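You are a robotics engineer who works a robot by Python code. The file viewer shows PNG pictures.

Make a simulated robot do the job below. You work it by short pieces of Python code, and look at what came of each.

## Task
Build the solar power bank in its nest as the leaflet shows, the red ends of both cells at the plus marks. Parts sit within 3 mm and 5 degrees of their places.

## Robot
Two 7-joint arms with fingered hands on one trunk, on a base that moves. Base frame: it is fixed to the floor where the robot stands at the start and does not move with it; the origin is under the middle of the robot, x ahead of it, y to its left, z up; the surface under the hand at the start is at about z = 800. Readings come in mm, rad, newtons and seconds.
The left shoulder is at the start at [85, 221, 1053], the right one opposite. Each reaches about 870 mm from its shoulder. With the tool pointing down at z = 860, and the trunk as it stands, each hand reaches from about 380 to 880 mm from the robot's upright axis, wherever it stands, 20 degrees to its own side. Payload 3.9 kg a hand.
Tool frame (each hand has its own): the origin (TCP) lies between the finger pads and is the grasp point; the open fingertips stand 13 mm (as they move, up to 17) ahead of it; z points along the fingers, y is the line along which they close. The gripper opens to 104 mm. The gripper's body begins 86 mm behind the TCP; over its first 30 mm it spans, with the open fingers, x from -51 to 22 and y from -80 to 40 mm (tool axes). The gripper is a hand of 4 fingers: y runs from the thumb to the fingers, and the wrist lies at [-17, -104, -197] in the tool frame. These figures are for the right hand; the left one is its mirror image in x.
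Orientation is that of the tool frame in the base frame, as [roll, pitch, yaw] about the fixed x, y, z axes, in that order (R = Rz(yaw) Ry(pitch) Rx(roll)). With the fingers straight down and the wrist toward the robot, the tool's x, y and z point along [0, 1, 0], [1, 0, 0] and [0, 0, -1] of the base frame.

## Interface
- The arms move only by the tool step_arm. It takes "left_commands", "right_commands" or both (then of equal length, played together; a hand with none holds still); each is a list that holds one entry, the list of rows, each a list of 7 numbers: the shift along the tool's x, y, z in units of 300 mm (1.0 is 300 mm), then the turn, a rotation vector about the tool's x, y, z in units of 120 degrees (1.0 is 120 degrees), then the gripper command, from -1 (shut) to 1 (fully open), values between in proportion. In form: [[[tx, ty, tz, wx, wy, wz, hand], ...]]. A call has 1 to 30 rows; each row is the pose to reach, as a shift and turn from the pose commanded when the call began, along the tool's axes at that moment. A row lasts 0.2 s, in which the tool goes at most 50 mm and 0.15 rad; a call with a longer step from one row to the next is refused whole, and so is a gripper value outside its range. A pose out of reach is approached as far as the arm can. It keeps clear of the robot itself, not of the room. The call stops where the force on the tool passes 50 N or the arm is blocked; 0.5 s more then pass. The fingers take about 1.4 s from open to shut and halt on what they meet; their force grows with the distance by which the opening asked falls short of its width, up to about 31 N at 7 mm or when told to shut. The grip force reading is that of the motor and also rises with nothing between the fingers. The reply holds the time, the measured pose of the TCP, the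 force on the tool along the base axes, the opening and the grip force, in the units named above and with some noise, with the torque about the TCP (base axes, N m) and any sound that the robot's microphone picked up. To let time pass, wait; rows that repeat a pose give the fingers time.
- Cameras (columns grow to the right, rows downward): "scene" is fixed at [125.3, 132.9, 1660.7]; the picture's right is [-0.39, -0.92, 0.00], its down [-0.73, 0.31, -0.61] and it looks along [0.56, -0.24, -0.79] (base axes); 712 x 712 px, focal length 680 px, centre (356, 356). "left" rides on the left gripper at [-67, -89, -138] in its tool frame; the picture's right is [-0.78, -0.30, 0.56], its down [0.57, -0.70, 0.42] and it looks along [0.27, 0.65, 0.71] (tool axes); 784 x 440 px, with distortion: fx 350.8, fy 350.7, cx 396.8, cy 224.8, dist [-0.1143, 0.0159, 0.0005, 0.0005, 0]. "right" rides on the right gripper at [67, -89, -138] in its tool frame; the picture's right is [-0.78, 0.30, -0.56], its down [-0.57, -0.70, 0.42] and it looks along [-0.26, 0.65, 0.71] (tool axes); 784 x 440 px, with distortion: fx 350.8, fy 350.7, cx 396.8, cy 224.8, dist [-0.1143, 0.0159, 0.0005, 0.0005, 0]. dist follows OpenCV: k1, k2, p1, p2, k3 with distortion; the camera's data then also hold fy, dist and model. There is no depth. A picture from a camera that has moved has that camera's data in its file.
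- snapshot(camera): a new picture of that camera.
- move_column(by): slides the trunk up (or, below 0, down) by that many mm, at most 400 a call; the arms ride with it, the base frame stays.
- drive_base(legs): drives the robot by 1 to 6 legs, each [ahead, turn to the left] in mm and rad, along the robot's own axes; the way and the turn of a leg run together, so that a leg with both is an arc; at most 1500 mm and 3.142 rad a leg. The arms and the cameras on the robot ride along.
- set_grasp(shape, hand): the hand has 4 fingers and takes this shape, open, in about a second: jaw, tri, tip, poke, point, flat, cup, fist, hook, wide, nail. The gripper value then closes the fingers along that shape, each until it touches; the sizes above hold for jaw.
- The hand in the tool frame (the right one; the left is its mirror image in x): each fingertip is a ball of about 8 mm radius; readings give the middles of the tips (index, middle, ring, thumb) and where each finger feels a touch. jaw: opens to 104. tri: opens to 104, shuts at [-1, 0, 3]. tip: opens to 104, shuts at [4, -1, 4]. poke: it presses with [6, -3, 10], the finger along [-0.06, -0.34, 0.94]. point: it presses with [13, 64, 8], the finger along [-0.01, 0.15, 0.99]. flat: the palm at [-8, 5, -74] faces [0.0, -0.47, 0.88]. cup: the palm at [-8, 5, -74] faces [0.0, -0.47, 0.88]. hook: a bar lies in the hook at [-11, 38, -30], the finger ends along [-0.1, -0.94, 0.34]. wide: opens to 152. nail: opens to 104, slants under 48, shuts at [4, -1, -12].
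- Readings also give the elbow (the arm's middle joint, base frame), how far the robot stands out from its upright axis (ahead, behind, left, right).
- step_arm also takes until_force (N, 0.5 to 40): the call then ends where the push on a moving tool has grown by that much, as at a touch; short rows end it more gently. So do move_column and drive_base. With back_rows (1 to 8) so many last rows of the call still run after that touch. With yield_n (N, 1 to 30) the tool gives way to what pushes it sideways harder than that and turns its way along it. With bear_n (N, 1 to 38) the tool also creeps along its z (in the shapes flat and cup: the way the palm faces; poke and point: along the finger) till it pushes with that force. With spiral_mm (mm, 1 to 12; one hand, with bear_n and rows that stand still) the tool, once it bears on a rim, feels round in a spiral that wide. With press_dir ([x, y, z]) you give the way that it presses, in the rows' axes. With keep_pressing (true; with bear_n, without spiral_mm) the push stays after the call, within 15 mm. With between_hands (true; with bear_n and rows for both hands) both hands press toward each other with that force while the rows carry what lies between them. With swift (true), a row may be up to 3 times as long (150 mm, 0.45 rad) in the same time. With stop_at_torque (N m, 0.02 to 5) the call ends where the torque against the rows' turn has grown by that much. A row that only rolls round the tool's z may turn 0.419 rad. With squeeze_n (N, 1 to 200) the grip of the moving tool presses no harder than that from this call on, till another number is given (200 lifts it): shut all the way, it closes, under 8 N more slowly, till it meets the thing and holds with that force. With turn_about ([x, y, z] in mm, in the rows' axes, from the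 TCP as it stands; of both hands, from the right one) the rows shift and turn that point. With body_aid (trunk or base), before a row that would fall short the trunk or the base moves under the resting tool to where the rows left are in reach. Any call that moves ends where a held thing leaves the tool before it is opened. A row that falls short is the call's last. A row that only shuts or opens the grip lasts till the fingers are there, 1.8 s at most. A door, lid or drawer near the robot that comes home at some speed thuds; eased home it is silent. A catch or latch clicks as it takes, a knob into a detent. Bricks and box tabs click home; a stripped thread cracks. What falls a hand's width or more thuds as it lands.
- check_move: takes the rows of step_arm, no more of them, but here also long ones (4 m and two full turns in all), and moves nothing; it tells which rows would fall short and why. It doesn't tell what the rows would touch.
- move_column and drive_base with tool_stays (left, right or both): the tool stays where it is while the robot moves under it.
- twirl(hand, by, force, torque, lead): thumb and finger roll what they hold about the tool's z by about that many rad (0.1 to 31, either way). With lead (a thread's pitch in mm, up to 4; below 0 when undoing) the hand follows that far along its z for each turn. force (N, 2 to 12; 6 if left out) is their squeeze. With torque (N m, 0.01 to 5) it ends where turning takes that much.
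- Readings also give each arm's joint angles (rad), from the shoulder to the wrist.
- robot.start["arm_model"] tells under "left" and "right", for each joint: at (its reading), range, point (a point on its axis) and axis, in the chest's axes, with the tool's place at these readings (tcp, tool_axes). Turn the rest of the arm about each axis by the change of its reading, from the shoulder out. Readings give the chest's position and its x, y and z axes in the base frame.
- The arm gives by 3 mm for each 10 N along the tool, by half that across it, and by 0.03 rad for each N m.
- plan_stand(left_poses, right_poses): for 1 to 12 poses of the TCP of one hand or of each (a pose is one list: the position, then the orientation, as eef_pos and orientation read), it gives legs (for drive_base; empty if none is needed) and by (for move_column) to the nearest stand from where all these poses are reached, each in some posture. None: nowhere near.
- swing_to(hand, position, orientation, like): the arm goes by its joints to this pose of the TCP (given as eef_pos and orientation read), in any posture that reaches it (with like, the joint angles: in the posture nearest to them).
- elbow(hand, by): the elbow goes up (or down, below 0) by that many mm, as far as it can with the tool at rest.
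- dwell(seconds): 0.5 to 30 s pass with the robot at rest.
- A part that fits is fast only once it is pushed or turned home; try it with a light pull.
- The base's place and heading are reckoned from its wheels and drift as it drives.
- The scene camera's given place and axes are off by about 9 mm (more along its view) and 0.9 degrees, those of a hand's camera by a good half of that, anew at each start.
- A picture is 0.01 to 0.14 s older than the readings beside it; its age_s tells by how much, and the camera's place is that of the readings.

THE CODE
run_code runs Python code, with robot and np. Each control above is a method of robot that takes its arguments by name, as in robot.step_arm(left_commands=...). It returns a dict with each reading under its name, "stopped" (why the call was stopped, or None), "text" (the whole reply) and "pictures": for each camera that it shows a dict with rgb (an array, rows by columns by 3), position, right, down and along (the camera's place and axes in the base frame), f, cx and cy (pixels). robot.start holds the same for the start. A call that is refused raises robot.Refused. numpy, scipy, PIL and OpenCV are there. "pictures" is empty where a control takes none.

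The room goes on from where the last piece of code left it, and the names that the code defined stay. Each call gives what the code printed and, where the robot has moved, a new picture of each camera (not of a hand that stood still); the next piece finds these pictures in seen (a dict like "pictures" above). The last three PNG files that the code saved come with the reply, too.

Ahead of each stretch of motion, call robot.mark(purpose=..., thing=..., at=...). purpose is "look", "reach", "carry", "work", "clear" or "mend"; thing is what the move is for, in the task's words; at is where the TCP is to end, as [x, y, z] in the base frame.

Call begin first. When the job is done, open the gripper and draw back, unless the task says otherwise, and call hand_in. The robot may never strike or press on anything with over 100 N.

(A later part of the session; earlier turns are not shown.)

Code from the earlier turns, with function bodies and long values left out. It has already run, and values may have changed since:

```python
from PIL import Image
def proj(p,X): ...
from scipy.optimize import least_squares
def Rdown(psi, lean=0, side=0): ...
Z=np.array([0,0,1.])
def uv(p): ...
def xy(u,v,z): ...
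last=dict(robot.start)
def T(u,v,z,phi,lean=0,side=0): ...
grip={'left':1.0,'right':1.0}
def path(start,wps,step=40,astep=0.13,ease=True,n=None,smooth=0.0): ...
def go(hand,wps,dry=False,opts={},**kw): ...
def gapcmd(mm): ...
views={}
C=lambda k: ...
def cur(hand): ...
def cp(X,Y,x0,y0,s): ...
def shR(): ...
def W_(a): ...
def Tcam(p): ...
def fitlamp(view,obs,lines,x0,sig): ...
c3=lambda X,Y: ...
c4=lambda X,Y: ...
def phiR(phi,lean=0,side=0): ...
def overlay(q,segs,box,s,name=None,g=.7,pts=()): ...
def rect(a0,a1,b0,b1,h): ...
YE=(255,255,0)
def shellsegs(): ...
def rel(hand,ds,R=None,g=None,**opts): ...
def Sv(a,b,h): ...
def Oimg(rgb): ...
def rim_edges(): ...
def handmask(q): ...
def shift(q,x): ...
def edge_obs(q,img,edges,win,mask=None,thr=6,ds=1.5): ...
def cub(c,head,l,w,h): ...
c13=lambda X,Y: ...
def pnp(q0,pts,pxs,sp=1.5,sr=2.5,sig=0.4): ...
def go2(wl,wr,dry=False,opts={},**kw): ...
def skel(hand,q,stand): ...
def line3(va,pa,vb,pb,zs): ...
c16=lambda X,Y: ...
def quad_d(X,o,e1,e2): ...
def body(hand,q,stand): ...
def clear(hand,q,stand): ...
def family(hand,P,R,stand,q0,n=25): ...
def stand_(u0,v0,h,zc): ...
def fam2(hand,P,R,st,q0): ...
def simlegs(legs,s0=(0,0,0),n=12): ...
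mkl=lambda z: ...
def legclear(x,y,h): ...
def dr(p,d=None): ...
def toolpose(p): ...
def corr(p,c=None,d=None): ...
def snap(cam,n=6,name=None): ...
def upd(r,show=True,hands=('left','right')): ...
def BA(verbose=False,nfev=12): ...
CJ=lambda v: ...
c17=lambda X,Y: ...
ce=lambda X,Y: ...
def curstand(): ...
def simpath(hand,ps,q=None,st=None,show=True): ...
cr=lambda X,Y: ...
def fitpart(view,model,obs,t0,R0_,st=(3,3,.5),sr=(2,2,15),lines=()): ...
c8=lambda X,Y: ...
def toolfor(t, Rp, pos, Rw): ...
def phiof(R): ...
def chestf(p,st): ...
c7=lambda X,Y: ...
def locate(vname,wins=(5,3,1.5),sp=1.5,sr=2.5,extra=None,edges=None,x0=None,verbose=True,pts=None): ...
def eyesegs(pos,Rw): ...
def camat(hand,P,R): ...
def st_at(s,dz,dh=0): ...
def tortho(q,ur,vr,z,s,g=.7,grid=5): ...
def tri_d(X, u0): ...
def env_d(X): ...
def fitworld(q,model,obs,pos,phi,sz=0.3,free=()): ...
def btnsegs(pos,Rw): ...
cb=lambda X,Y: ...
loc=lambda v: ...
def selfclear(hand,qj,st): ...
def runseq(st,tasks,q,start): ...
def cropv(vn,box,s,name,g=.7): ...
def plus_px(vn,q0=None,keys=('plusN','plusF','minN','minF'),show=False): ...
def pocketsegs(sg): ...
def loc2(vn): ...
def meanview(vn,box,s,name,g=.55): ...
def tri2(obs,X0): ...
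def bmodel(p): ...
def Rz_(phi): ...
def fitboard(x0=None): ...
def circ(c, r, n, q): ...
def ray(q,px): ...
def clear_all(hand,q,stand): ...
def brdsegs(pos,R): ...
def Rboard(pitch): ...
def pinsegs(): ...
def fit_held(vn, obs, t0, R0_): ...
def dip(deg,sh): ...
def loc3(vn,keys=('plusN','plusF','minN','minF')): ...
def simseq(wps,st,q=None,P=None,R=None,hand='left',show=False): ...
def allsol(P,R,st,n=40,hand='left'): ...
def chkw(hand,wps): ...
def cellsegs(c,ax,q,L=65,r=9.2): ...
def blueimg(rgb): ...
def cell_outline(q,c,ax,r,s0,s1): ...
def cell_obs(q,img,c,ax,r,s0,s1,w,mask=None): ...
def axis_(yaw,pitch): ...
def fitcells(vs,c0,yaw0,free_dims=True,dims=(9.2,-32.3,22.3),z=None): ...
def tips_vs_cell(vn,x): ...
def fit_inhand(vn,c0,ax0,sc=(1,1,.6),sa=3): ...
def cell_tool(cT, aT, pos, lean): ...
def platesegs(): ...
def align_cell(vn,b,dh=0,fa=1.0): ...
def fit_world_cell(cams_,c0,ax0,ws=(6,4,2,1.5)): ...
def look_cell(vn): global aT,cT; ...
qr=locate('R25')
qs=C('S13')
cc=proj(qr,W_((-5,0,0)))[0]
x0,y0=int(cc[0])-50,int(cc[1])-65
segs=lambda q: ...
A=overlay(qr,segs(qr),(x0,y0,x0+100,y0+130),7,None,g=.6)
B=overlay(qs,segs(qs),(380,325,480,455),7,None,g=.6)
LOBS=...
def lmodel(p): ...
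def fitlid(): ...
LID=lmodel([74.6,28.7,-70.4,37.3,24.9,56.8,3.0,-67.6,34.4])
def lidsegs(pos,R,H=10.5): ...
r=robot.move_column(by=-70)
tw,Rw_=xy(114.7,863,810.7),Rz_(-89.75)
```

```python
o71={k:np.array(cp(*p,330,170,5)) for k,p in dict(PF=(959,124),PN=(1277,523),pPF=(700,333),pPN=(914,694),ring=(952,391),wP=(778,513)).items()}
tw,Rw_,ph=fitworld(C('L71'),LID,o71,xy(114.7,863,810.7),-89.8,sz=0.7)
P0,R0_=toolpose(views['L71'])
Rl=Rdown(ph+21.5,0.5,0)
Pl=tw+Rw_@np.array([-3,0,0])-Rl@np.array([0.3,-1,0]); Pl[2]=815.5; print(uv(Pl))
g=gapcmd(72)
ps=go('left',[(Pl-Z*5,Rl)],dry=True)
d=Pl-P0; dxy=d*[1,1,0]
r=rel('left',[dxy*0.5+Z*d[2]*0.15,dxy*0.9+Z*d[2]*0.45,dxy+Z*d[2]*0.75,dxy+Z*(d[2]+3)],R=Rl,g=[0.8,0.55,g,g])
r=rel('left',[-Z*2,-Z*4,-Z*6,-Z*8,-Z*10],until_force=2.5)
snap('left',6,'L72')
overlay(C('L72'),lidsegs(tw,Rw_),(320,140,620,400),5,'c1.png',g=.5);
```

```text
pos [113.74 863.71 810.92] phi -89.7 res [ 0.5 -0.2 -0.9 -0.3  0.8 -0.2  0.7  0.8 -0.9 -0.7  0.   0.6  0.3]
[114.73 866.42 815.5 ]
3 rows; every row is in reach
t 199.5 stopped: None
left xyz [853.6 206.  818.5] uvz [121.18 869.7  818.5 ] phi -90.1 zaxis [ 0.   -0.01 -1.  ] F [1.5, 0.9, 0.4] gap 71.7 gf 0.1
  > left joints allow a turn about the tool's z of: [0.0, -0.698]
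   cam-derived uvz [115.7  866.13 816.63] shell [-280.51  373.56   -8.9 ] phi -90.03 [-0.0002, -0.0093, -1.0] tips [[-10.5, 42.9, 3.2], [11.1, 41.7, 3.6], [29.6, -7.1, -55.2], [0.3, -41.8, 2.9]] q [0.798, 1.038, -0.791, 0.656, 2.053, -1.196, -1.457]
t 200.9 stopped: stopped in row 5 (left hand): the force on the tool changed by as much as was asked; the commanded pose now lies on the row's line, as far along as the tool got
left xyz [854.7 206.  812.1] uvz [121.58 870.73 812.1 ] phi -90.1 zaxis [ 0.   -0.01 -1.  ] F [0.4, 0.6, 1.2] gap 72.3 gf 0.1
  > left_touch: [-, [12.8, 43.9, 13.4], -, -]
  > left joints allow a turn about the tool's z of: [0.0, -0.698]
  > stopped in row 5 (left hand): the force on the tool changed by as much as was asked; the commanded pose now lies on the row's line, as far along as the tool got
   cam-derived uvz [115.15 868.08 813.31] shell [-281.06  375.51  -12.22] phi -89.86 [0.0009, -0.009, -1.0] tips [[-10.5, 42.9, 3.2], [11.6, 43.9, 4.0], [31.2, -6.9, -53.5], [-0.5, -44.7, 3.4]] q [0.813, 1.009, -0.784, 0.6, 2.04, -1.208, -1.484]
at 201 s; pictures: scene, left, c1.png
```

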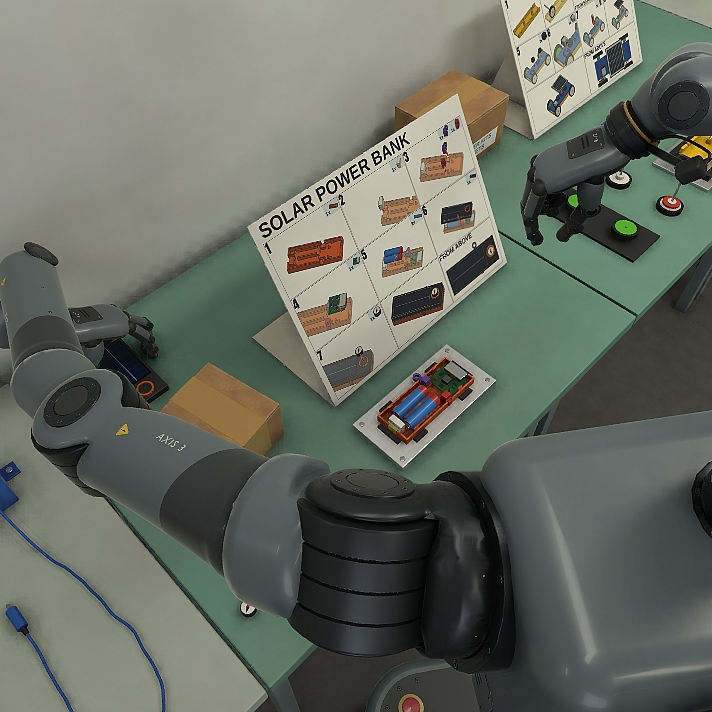

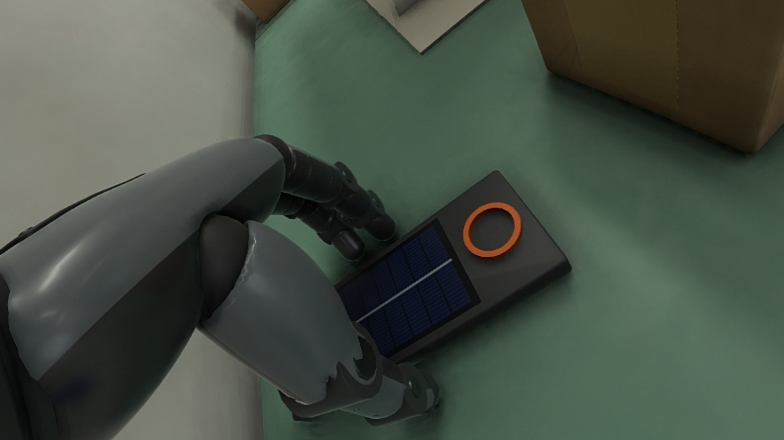

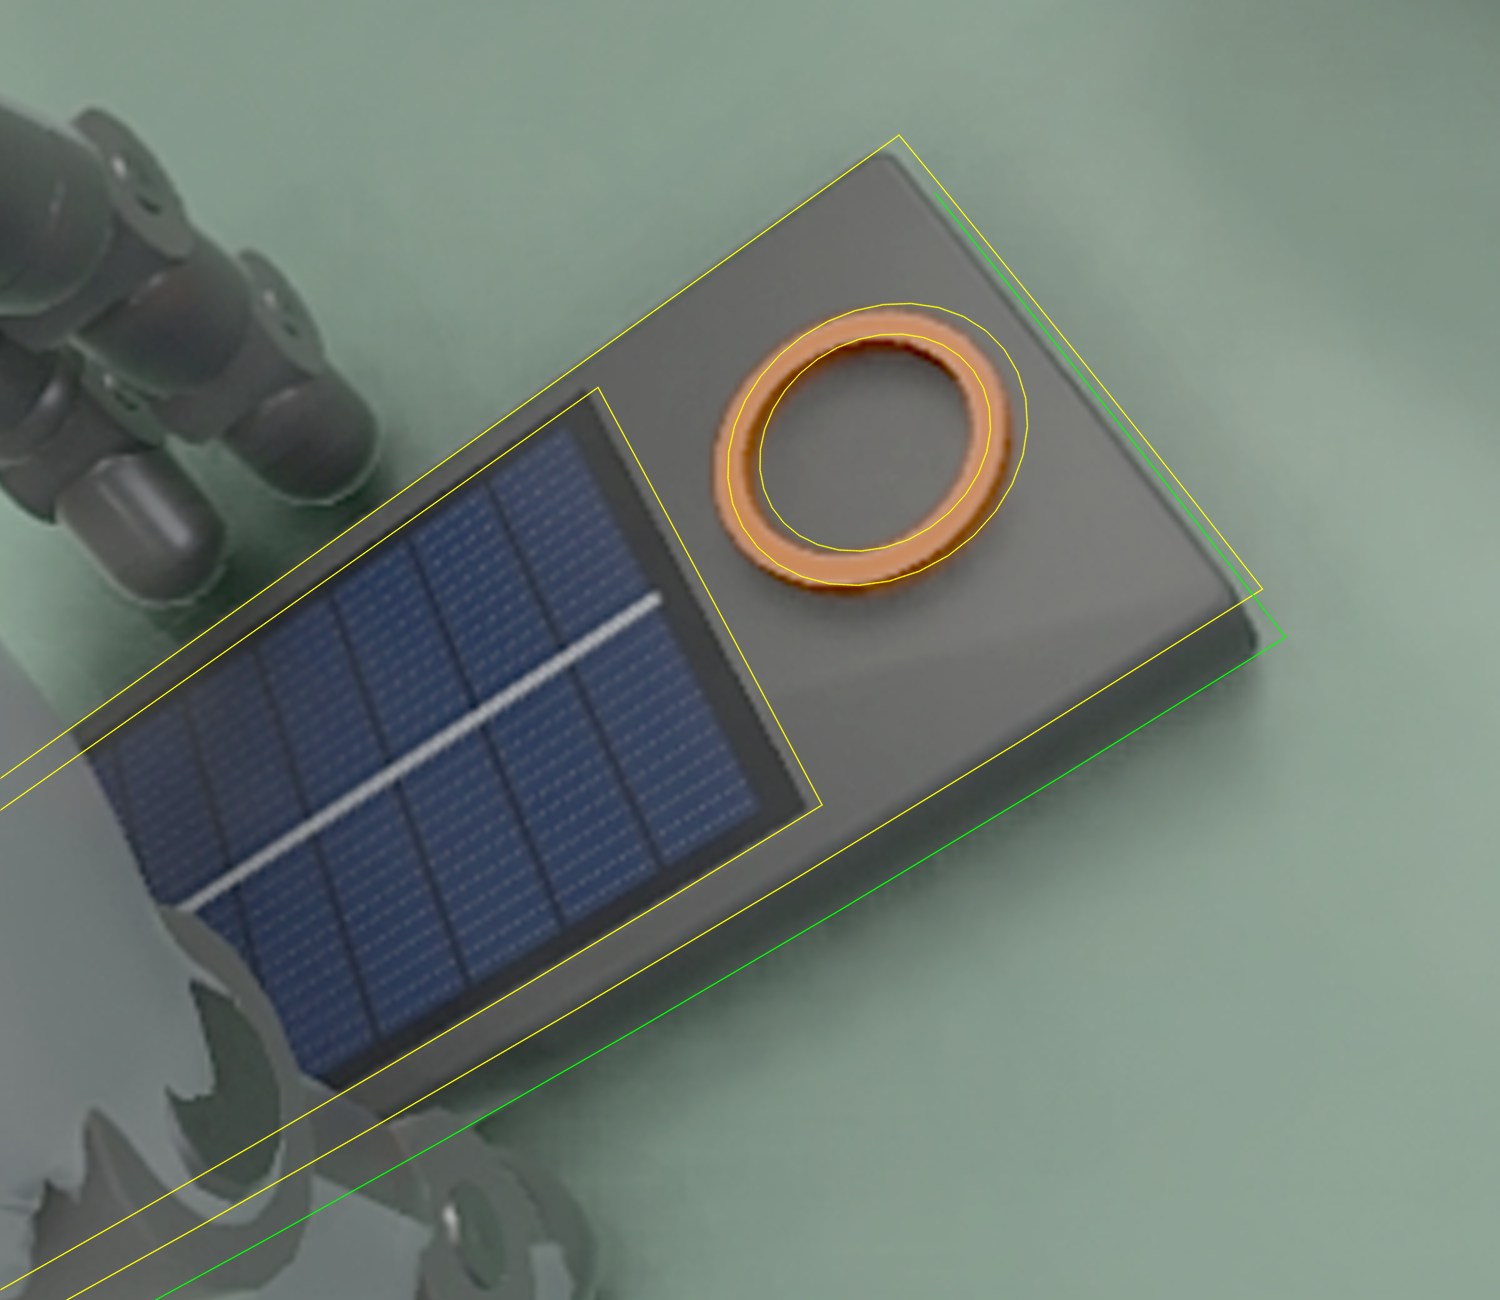

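```python
q=snap('left',6,'L73')
overlay(C('L73'),[],(0,0,784,440),1.6,'a.png')
s=snap('scene',4,'S14')
overlay(views['S14'],[],(0,0,712,712),1.4,'b.png')
print(last.keys())
print(cur('left'),grip)
```

```text
dict_keys(['stopped', 'text', 'time_s', 'left_eef_pos', 'left_orientation', 'left_force', 'left_torque', 'left_finger_gap', 'left_gripper_force', 'left_shape', 'left_fingertips', 'left_joint angles', 'left_elbow', 'right_eef_pos', 'right_orientation', 'right_force', 'right_torque', 'right_finger_gap', 'right_gripper_force', 'right_shape', 'right_fingertips', 'right_joint angles', 'right_elbow', 'trunk travel left (down, up)', 'robot x, y, heading', 'stands out', 'chest position', 'chest axes', 'pictures', 'arm_model', "left joints allow a turn about the tool's z of", 'left_mean force', 'left_touch', 'right_mean force', "right joints allow a turn about the tool's z of", 'right_touch', 'stopped in row 7 (right hand)', 'stopped in row 8 (left hand)', 'stopped in row 4 (left hand)', 'stopped in row 5 (left hand)', 'stopped in row 7 (left hand)', 'stopped in row 3 (left hand)', 'stopped in row 6 (left hand)', 'heard'])
(array([849.88, 211.02, 813.31]), array([[ 0.93,  0.37,  0.  ],
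       [ 0.37, -0.93, -0.01],
       [-0.  ,  0.01, -1.  ]])) {'left': 0.3846153846153846, 'right': -0.6730769230769232}
at 201 s; pictures: a.png, b.png
```

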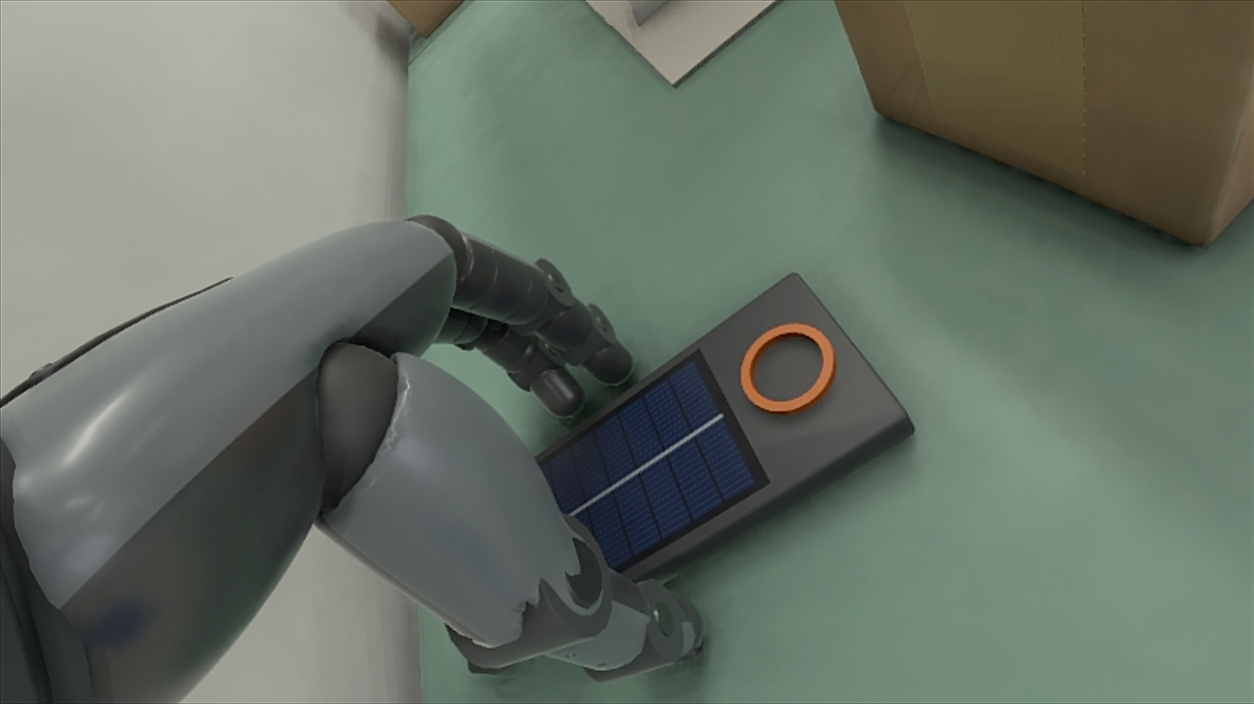

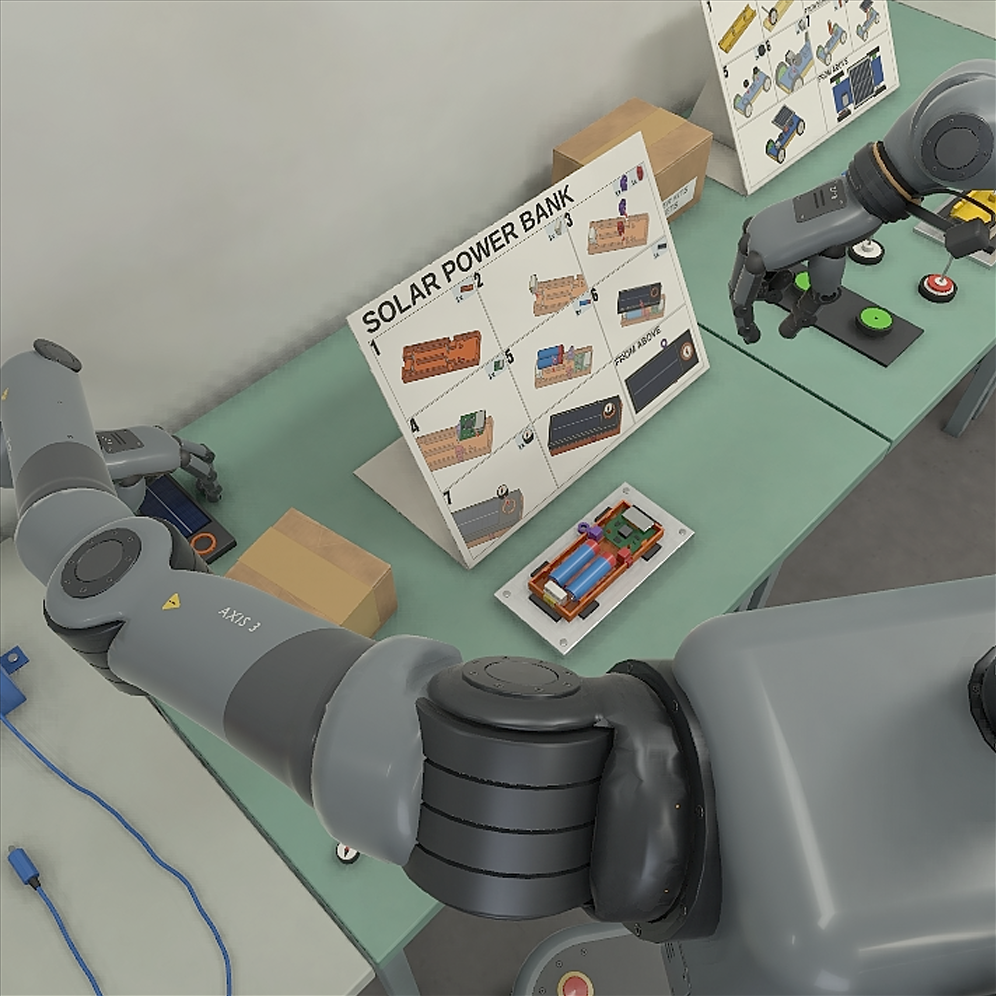

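```python
g=grip['left']
r=rel('left',[[0,0,0]]*3,g=[g,-1,-1],squeeze_n=12,bear_n=2)
print(r['text'])
q=snap('left',6,'L74')
overlay(C('L74'),[],(320,140,600,440),4,'a.png')
```

```text
t 202.2 stopped: None
left xyz [855.2 205.5 812.3] uvz [122.23 871.01 812.3 ] phi -90.1 zaxis [-0.   -0.01 -1.  ] F [0.8, -0.8, 1.7] gap 54.4 gf 9.1
  > left_mean force: [-0.14, -0.03, 2.23]
  > left_touch: [[-10.6, 27.7, 4.7], [12.3, 28.0, 8.1], -, [0.0, -31.5, 3.2]]
  > right_mean force: [-0.05, -0.15, 0.0]
  > left joints allow a turn about the tool's z of: [0.0, -0.698]
   cam-derived uvz [114.6  867.7  813.18] shell [-281.61  375.13  -12.34] phi -89.87 [-0.0001, -0.0069, -1.0] tips [[-9.7, 33.4, 4.0], [11.3, 32.1, 4.4], [31.2, -6.9, -53.5], [0.5, -38.9, 3.1]] q [0.815, 1.005, -0.785, 0.597, 2.037, -1.208, -1.484]
time_s: 202.2
left_eef_pos: [855.2, 205.5, 812.3]
left_orientation: [3.134, 0.003, 0.373]
left_force: [0.8, -0.8, 1.7]
left_mean force: [-0.14, -0.03, 2.23]
left_torque: [-0.04, -0.04, -0.03]
left_finger_gap: 54.4
left_gripper_force: 9.1
left_shape: tri
left_fingertips: [[-9.7, 33.4, 4.0], [11.3, 32.1, 4.4], [31.2, -6.9, -53.5], [0.5, -38.9, 3.1]]
left_touch: [[-10.6, 27.7, 4.7], [12.3, 28.0, 8.1], -, [0.0, -31.5, 3.2]]
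left_joint angles: [0.815, 1.005, -0.785, 0.597, 2.037, -1.208, -1.484]
left_elbow: [519.5, 207.7, 1132.1]
right_eef_pos: [624.5, -350.6, 1070.9]
right_orientation: [-3.135, -0.001, 2.644]
right_force: [-0.2, -0.4, 0.2]
right_mean force: [-0.05, -0.15, 0.0]
right_torque: [0.0, 0.0, 0.0]
right_finger_gap: 17.7
right_gripper_force: 0.1
right_shape: tip
right_fingertips: [[7.7, 14.5, 3.8], [-11.7, -3.3, -45.8], [-30.8, -8.0, -54.3], [-0.2, -17.7, 2.0]]
right_joint angles: [1.95, 1.325, -1.803, 2.07, 2.243, -0.716, -0.494]
right_elbow: [293.0, -606.4, 1364.8]
left joints allow a turn about the tool's z of: [0.0, -0.698]
trunk travel left (down, up): [-666.0, 274.0]
robot x, y, heading: [149.6, -137.8, -0.255]
stands out: [654.0, 241.0, 664.0, 496.0]
chest position: [151.6, -139.4, 1213.3]
chest axes: [[0.9681, -0.2504, -0.0001], [0.2504, 0.9681, 0.0], [0.0001, -0.0001, 1.0]]
at 202 s; pictures: scene, left, a.png
```

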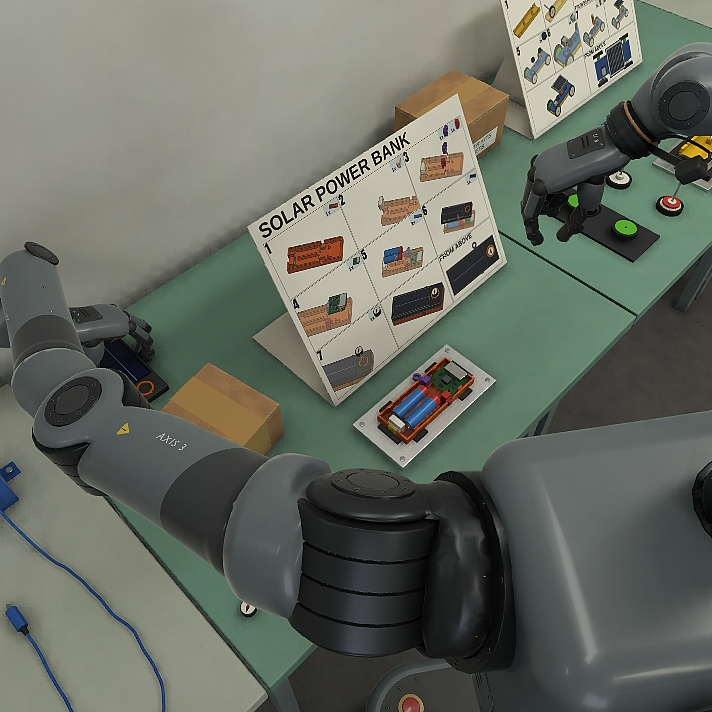

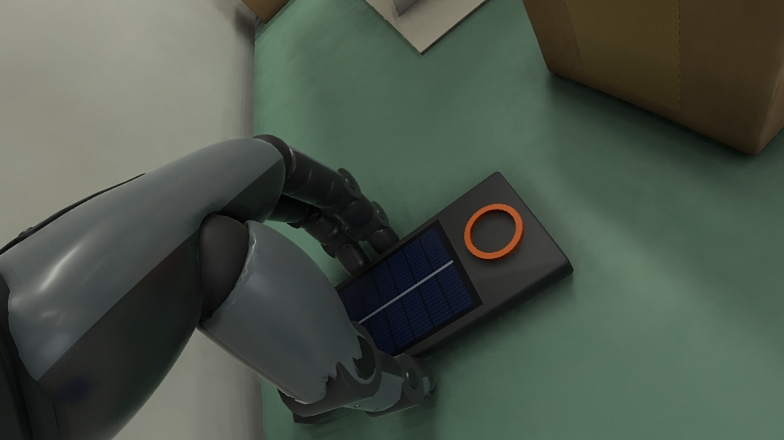

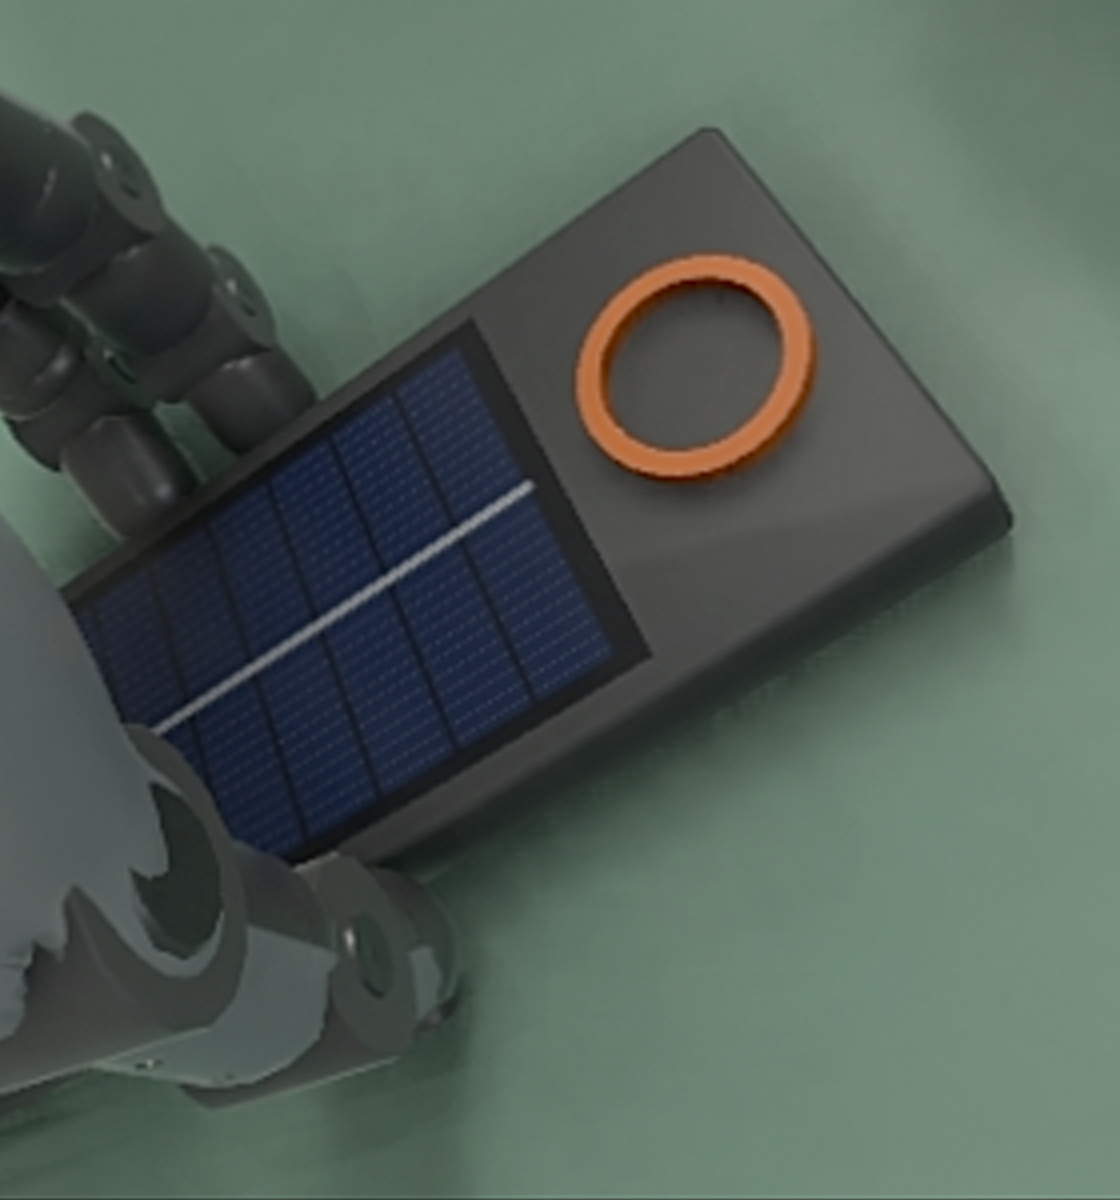

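```python
c=lambda X,Y:cp(X,Y,320,140,4)
obs74={'PF':c(710,123),'PN':c(993,477),'pPF':c(472,317),'pPN':c(651,656),'ring':c(695,366),'wP':c(532,485)}
q=C('L74')
t74,R74,ph74=fitworld(q,LID,obs74,tw,ph,sz=1.0)
P,R=toolpose(views['L74'])
tl=R.T@(t74-P); Rl=R.T@R74
print(tl,Rl)
tl2,Rl2=fitpart('L74',LID,obs74,tl,Rl,st=(3,3,2),sr=(2,2,10))
print(Rl2)
overlay(q,lidsegs(t74,R74),(320,140,600,440),4,'a.png')
```

```text
pos [112.77 864.61 809.92] phi -89.5 res [-0.1 -0.5  1.3  2.   0.2  1.6  0.5 -1.2 -2.4 -1.8  0.3 -0.3 -1. ]
[-3.07 -1.86  3.26] [[-1.    0.01 -0.  ]
 [ 0.01  1.    0.01]
 [ 0.    0.01 -1.  ]]
L74 t [-3.06 -1.79  3.38] drot deg [-0.09  0.04  0.01] res [-0.1 -0.2  1.1  1.9  0.4  1.7  0.5 -1.4 -2.4 -1.8  0.4 -0.3  0.   0.   0.1 -0.   0.   0. ]
[[-1.    0.01 -0.  ]
 [ 0.01  1.    0.01]
 [ 0.    0.01 -1.  ]]
at 202 s; pictures: a.png
```

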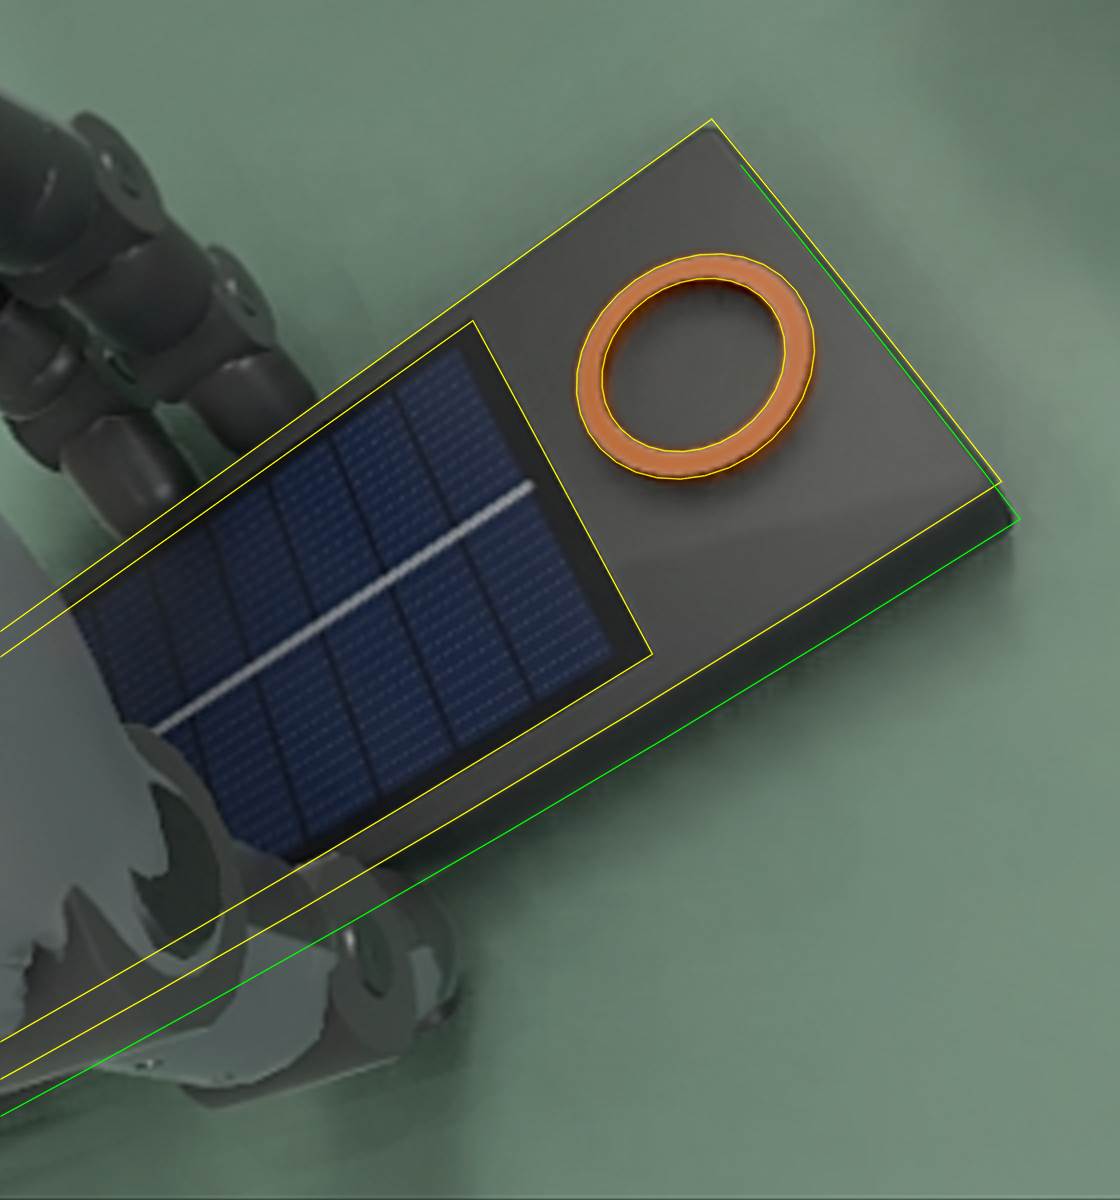

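```python
robot.mark(purpose='carry',thing='lid with the solar panel',at=[round(float(x)) for x in xy(394,495,862)])
r=rel('left',[[0,0,4],[0,0,12],[0,0,22],[0,0,34]],g=-1)
q=snap('left',6,'L75')
overlay(Tcam(views['L75']),lidsegs(tl,Rl),(320,140,600,440),4,'a.png')
```

```text
t 203.6 stopped: None
left xyz [852.9 207.3 846. ] uvz [119.71 869.53 846.  ] phi -90.1 zaxis [ 0.   -0.01 -1.  ] F [0.7, -0.1, -0.5] gap 51.7 gf 12.3
  > left_touch: [[-9.4, 27.1, 4.0], [10.6, 28.0, 4.1], -, [0.6, -30.2, 2.9]]
  > left joints allow a turn about the tool's z of: [0.0, -0.698]
   cam-derived uvz [113.78 867.31 846.  ] shell [-282.43  374.74   20.47] phi -89.77 [-0.0027, -0.0079, -1.0] tips [[-9.7, 33.4, 4.0], [11.3, 32.1, 4.4], [30.8, -6.4, -64.3], [1.2, -36.0, 3.0]] q [0.775, 1.122, -0.775, 0.791, 2.054, -1.197, -1.379]
at 204 s; pictures: scene, left, a.png
```

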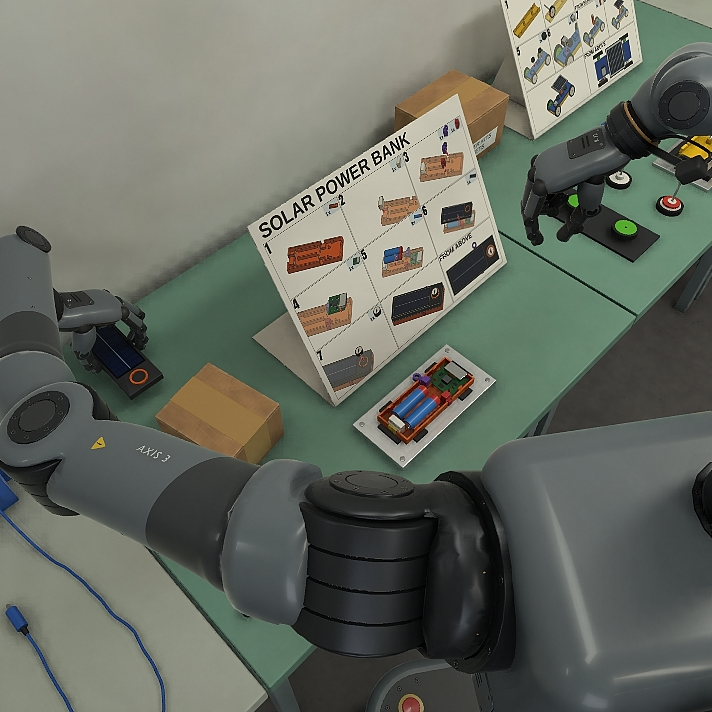

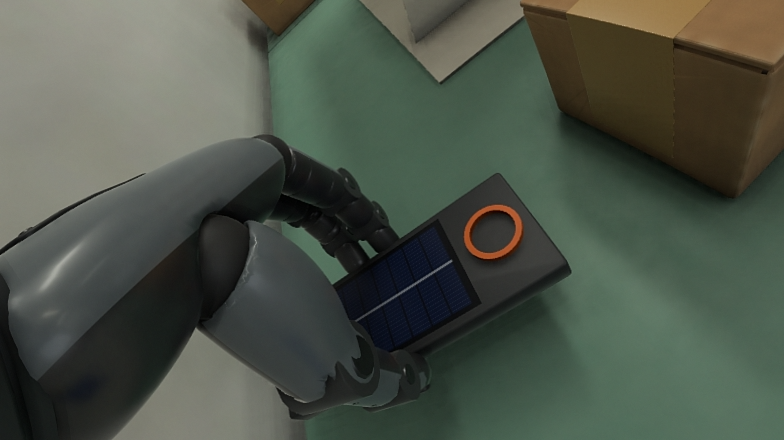

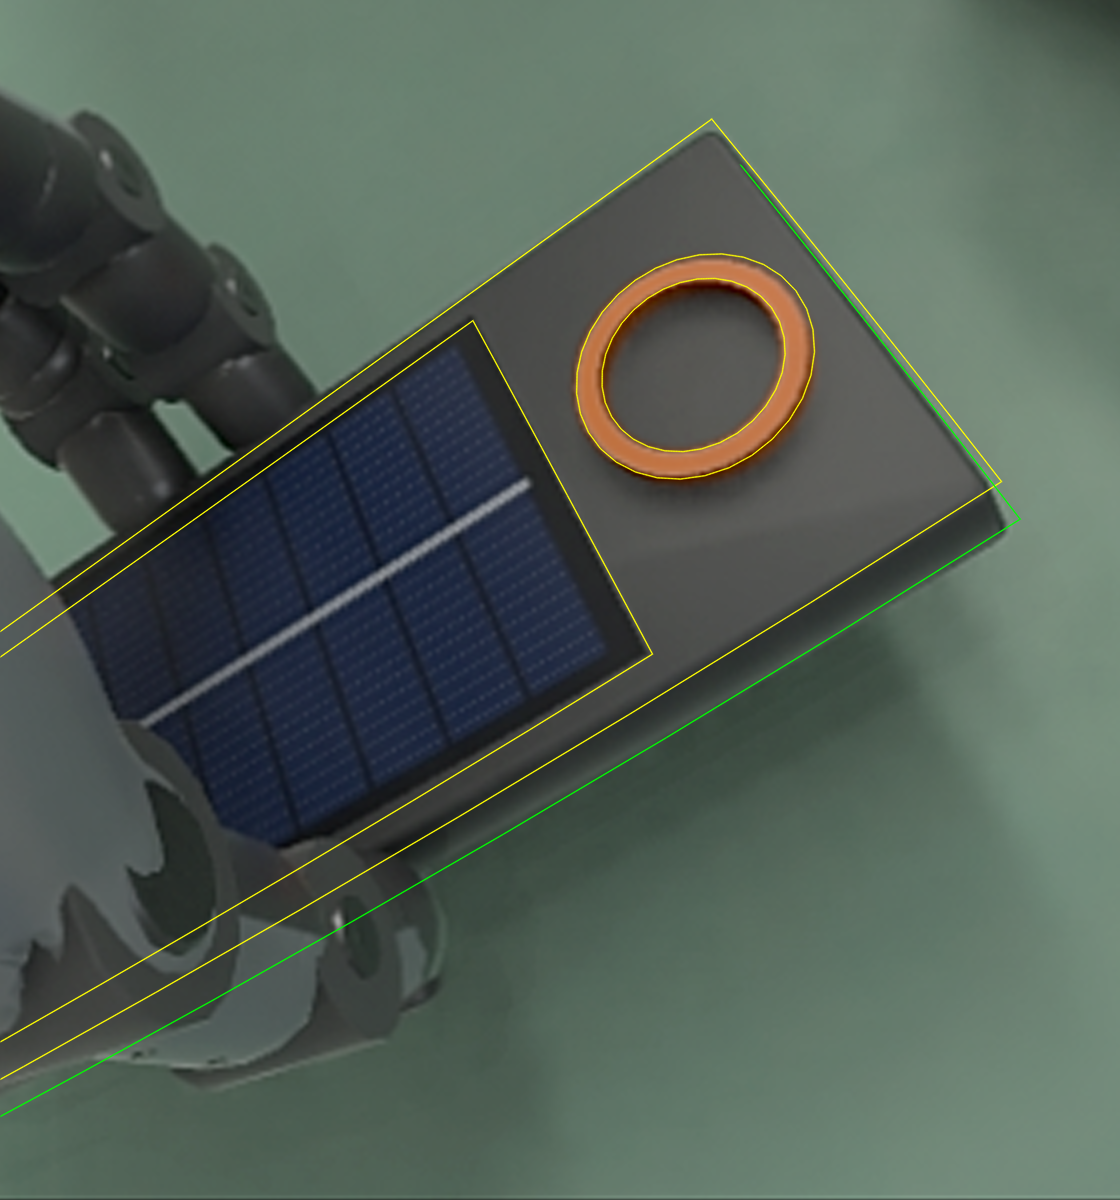

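```python
obs75={'PF':c(713,127),'PN':c(985,482),'pPF':c(469,317),'pPN':c(643,654),'ring':c(694,369),'wP':c(529,483)}
LID.update({'eF0':(75,29,0),'eF1':(-75,29,0),'eN0':(75,-29,0),'eN1':(-75,-29,0)})
tl3,Rl3=fitpart('L75',LID,obs75,tl,Rl,st=(1.5,2,1.5),sr=(3,3,3),lines=[(('wP','wM'),c(147,724)),(('eF0','eF1'),c(52,580)),(('pPN','pMN'),c(280,848))])
print(Rl3)
overlay(Tcam(views['L75']),lidsegs(tl3,Rl3),(320,140,600,440),4,'a.png')
P,R=cur('left')
for z in (868,858,838):
    print(uv(toolfor(tl3,Rl3,W_([0,0,z-825.5]),shR())[0]), phiof(toolfor(tl3,Rl3,W_([0,0,z-825.5]),shR())[1]))
```

```text
L75 t [-2.63 -0.01  3.76] drot deg [-1.15  0.85 -0.99] res [ 0.4  0.9  0.3  1.9  2.8  1.  -0.7 -2.3 -3.3 -2.7 -0.1 -0.9 -2.7  0.1  3.8  0.3  0.9  0.3 -0.4  0.3 -0.3]
[[-1.   -0.01 -0.02]
 [-0.01  1.    0.03]
 [ 0.02  0.03 -1.  ]]
[394.34 493.06 871.73] 0.7106254990944549
[394.34 493.06 861.73] 0.7106254990944549
[394.34 493.06 841.73] 0.7106254990944549
at 204 s; pictures: a.png
```

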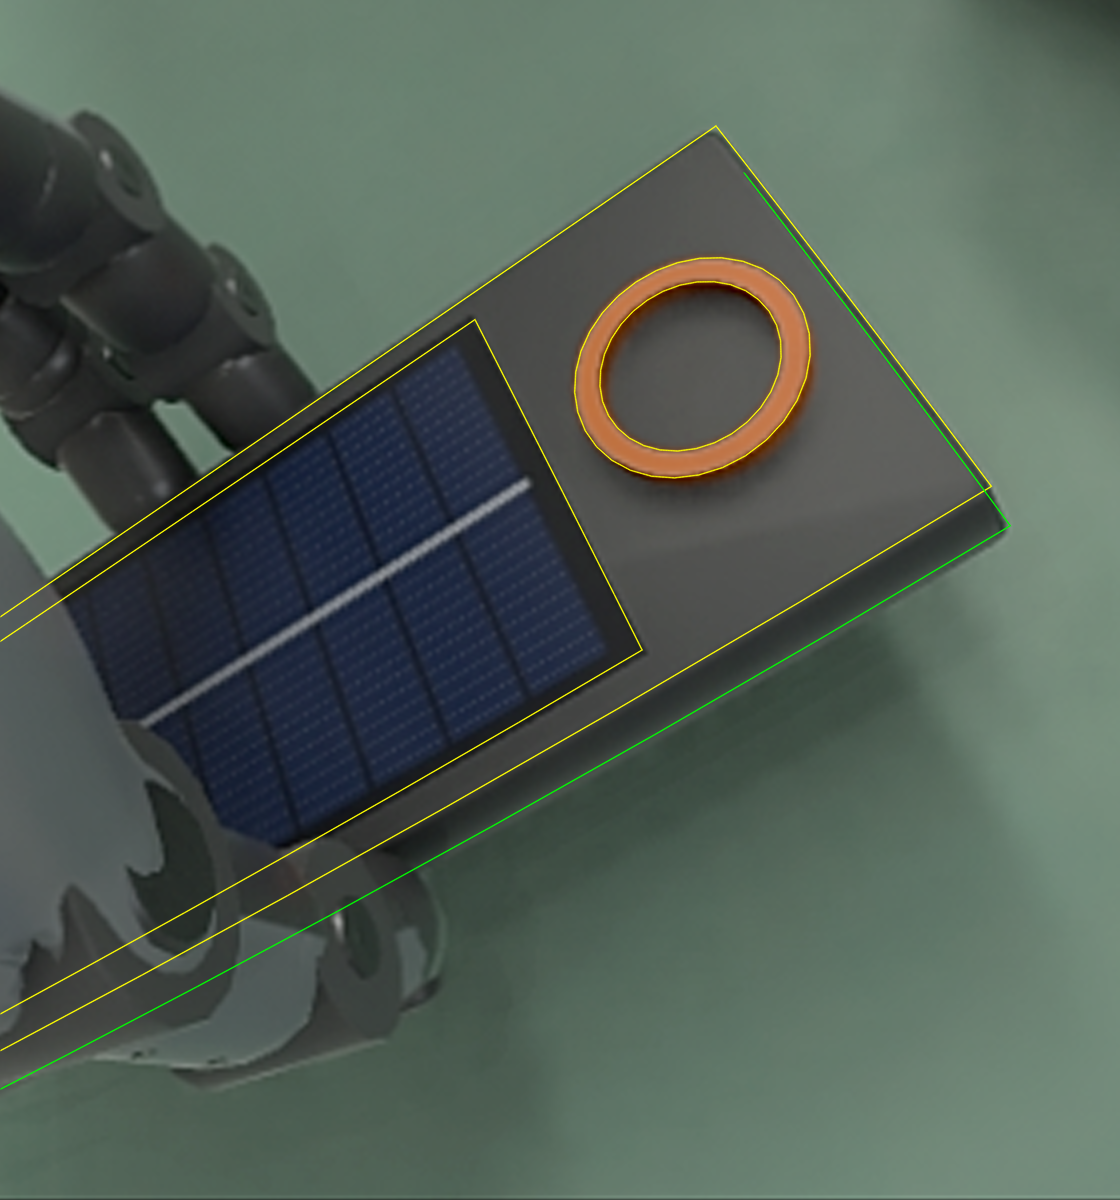

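```python
LP=np.array([[x,y,z] for x in np.linspace(-75,75,11) for y in (-29,0,29) for z in (0,-11)])
def lidclear(P,R):
    X=P+(R@(tl3[:,None]+Rl3@LP.T)).T
    return {k:round(float(d.min())) for k,d in env_d(X).items()}
wps=[T(116,850,895,-91),T(125,790,935,-94),T(200,590,935,-106),T(290,500,915,-105),T(390,485,890,-95),T(412,490,875,-45),T(394,493,864,0.7)]
P,R=cur('left')
ps=path((P,R,0),[(w[0],w[1],0) for w in wps],smooth=0.5)
for p in ps: print(uv(p[0]).round(0),round(phiof(p[1])),{k:v for k,v in lidclear(p[0],p[1]).items() if v<60})
simseq(wps,curstand(),show=True)
```

```text
[115. 861. 862.] -90 {'wall': 38}
[117. 846. 891.] -91 {'box': 45, 'wall': 52}
[121. 817. 916.] -93 {'box': 23}
[128. 783. 932.] -95 {'box': 32}
[141. 747. 935.] -97 {'box': 35}
[155. 711. 935.] -99 {'box': 35}
[168. 675. 935.] -101 {'box': 35}
[182. 638. 935.] -103 {'box': 36}
[197. 603. 934.] -105 {'leaflet': 51, 'box': 37}
[219. 571. 931.] -106 {'leaflet': 31, 'box': 34}
[246. 544. 925.] -106 {'leaflet': 33, 'box': 32}
[273. 518. 919.] -105 {'leaflet': 46, 'box': 52}
[306. 499. 911.] -103 {'leaflet': 52}
[343. 492. 902.] -100 {'leaflet': 54}
[380. 487. 892.] -95 {'leaflet': 56, 'strut': 59}
[393. 486. 888.] -88 {'leaflet': 55, 'strut': 58}
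[396. 486. 886.] -81 {'leaflet': 51, 'strut': 57}
[399. 487. 884.] -74 {'leaflet': 48, 'strut': 56}
[403. 488. 881.] -66 {'leaflet': 46, 'strut': 51}
[406. 489. 879.] -59 {'leaflet': 45, 'strut': 48}
[409. 489. 877.] -52 {'leaflet': 45, 'strut': 47}
[411. 490. 875.] -45 {'leaflet': 46, 'strut': 47}
[409. 490. 873.] -38 {'leaflet': 48, 'strut': 51}
[406. 491. 871.] -30 {'leaflet': 52, 'strut': 57}
[403. 491. 870.] -23 {'leaflet': 56}
[401. 492. 868.] -16 {}
[398. 492. 866.] -9 {}
[395. 493. 865.] -3 {}
[394. 493. 864.] 1 {}
  n 29 clear (39, 'wall', 'wrist') err 0.2 self 70 jmargin 0.04 5 q [ 0.39  0.44 -1.04  2.05 -0.09 -1.97  1.71]
[115. 861. 862.] -90 (39, 'wall', 'wrist') 0.0 [ 0.75  1.19 -0.78  0.91  2.07 -1.18 -1.32] 139
[117. 846. 891.] -91 (52, 'wall', 'wrist') 0.1 [ 0.7   1.31 -0.77  1.1   2.1  -1.16 -1.24] 146
[121. 817. 916.] -93 (77, 'wall', 'wrist') 0.1 [ 0.63  1.44 -0.75  1.33  2.15 -1.11 -1.18] 153
[128. 783. 932.] -95 (90, 'box', 'thumb') 0.1 [ 0.57  1.56 -0.72  1.52  2.2  -1.05 -1.13] 157
[141. 747. 935.] -97 (71, 'box', 'thumb') 0.0 [ 0.52  1.65 -0.72  1.69  2.24 -0.97 -1.1 ] 158
[155. 711. 935.] -99 (62, 'box', 'thumb') 0.0 [ 0.48  1.72 -0.71  1.84  2.25 -0.89 -1.08] 158
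[168. 675. 935.] -101 (62, 'box', 'thumb') 0.0 [ 0.46  1.78 -0.72  1.98  2.25 -0.83 -1.04] 158
[182. 638. 935.] -103 (60, 'leaflet', 'fing') 0.0 [ 0.45  1.82 -0.72  2.11  2.23 -0.76 -1.  ] 157
[197. 603. 934.] -105 (62, 'box', 'thumb') 0.0 [ 0.45  1.85 -0.72  2.23  2.18 -0.7  -0.93] 157
[219. 571. 931.] -106 (58, 'box', 'thumb') 0.1 [ 0.45  1.83 -0.73  2.34  2.04 -0.65 -0.77] 157
[246. 544. 925.] -106 (63, 'box', 'thumb') 0.1 [ 0.46  1.75 -0.76  2.42  1.8  -0.63 -0.55] 158
[273. 518. 919.] -105 (79, 'box', 'thumb') 0.1 [ 0.48  1.65 -0.82  2.47  1.54 -0.64 -0.31] 145
[306. 499. 911.] -103 (99, 'box', 'thumb') 0.1 [ 0.5   1.5  -0.88  2.47  1.28 -0.71 -0.09] 145
[343. 492. 902.] -100 (115, 'leaflet', 'thumb') 0.1 [ 0.53  1.32 -0.94  2.42  1.08 -0.79  0.1 ] 145
[380. 487. 892.] -95 (114, 'leaflet', 'fing') 0.1 [ 0.56  1.15 -0.99  2.34  0.9  -0.88  0.26] 139
[393. 486. 888.] -88 (109, 'leaflet', 'fing') 0.0 [ 0.54  1.08 -1.    2.32  0.74 -0.94  0.43] 134
[396. 486. 886.] -81 (104, 'leaflet', 'fing') 0.0 [ 0.51  1.03 -1.    2.32  0.61 -1.    0.59] 131
[399. 487. 884.] -74 (99, 'leaflet', 'fing') 0.0 [ 0.48  0.98 -1.01  2.32  0.49 -1.08  0.72] 126
[403. 488. 881.] -66 (95, 'leaflet', 'fing') 0.0 [ 0.46  0.93 -1.01  2.31  0.39 -1.16  0.85] 119
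[406. 489. 879.] -59 (92, 'leaflet', 'fing') 0.0 [ 0.45  0.87 -1.02  2.29  0.3  -1.25  0.96] 112
[409. 489. 877.] -52 (89, 'leaflet', 'fing') 0.0 [ 0.44  0.81 -1.04  2.27  0.22 -1.34  1.07] 106
[411. 490. 875.] -45 (87, 'leaflet', 'fing') 0.0 [ 0.44  0.75 -1.05  2.24  0.15 -1.43  1.17] 102
[409. 490. 873.] -38 (86, 'leaflet', 'fing') 0.0 [ 0.43  0.7  -1.06  2.22  0.1  -1.52  1.27] 96
[406. 491. 871.] -30 (86, 'leaflet', 'fing') 0.0 [ 0.42  0.66 -1.06  2.2   0.05 -1.61  1.36] 92
[403. 491. 870.] -23 (86, 'leaflet', 'fing') 0.0 [ 0.41  0.61 -1.06  2.17  0.01 -1.7   1.44] 87
[401. 492. 868.] -16 (87, 'leaflet', 'fing') 0.0 [ 0.41  0.56 -1.06  2.14 -0.03 -1.79  1.53] 84
[398. 492. 866.] -9 (89, 'leaflet', 'fing') 0.0 [ 0.4   0.51 -1.06  2.1  -0.06 -1.87  1.61] 78
[395. 493. 865.] -3 (91, 'leaflet', 'fing') 0.0 [ 0.4   0.46 -1.05  2.07 -0.08 -1.93  1.67] 73
[394. 493. 864.] 1 (92, 'leaflet', 'fing') 0.2 [ 0.39  0.44 -1.04  2.05 -0.09 -1.97  1.71] 70
at 204 s; pictures: none, as the robot has not moved
```

```python
st0=curstand(); print(st0)
```

```text
(np.float64(148.794318538546), np.float64(-138.73965265023105), np.float64(-14.145290123168648), np.float64(1213.3))
at 204 s; pictures: none, as the robot has not moved
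```

```python
P,R=cur('left')
for dz in (45,65,80):
    st=(st0[0],st0[1],st0[2],st0[3]+dz)
    print(dz)
    wps=[T(122,815,935,-93),T(200,590,935,-106),T(290,500,915,-105),T(385,485,890,-90),T(400,490,875,-45),T(394,493,864,0.7)]
    q1,P1,R1=simseq(wps,st,P=P+[0,0,dz],R=R)
    q2,P2,R2=simseq([T(394,493,839,0.7)],st,q1,P1,R1)
    # then pressing and going for compass
    q3,P3,R3=simseq([T(394,493,870,0.7),T(380,485,885,-60),T(200,470,900,-130),T(20,447,860,-165),T(20,447,812,-165)],st,q2,P2,R2)
    q4,P4,R4=simseq([T(20,447,860,-165),T(200,470,890,-140),T(454,493,870,-110),T(454,493,848,-110)],st,q3,P3,R3)
```

```text
45
  n 27 clear (46, 'wall', 'wrist') err 0.2 self 53 jmargin 0.11 3 q [ 0.26  0.35 -1.    1.93 -0.25 -1.83  1.63]
  n 3 clear (79, 'leaflet', 'fing') err 0.1 self 50 jmargin 0.2 5 q [ 0.24  0.36 -1.02  1.88 -0.26 -1.77  1.66]
  n 26 clear (68, 'box', 'thumb') err 0.2 self 52 jmargin 0.02 3 q [ 0.32  1.79 -1.22  2.27  1.96 -0.87 -2.05]
  n 14 clear (64, 'box', 'thumb') err 0.0 self 111 jmargin 0.11 3 q [ 0.76  0.85 -1.21  1.91  1.1  -0.75 -0.16]
65
  n 27 clear (48, 'wall', 'wrist') err 0.2 self 40 jmargin 0.14 3 q [ 0.2   0.31 -0.97  1.87 -0.32 -1.77  1.6 ]
  n 3 clear (79, 'leaflet', 'fing') err 0.1 self 38 jmargin 0.26 5 q [ 0.19  0.31 -0.99  1.81 -0.32 -1.7   1.63]
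  n 26 clear (68, 'box', 'thumb') err 0.1 self 40 jmargin 0.07 3 q [ 0.33  1.73 -1.27  2.22  1.93 -0.85 -2.05]
  n 14 clear (64, 'box', 'thumb') err 0.0 self 109 jmargin 0.15 3 q [ 0.75  0.83 -1.24  1.86  1.09 -0.71 -0.17]
80
  n 27 clear (49, 'wall', 'wrist') err 0.2 self 31 jmargin 0.17 3 q [ 0.15  0.28 -0.95  1.83 -0.37 -1.71  1.58]
  n 3 clear (79, 'leaflet', 'fing') err 0.1 self 30 jmargin 0.31 5 q [ 0.15  0.28 -0.97  1.76 -0.37 -1.65  1.62]
  n 26 clear (68, 'box', 'thumb') err 0.1 self 31 jmargin 0.1 3 q [ 0.35  1.68 -1.31  2.18  1.9  -0.84 -2.05]
  n 14 clear (64, 'box', 'thumb') err 0.0 self 107 jmargin 0.18 3 q [ 0.75  0.81 -1.27  1.82  1.09 -0.68 -0.18]
at 204 s; pictures: none, as the robot has not moved
```

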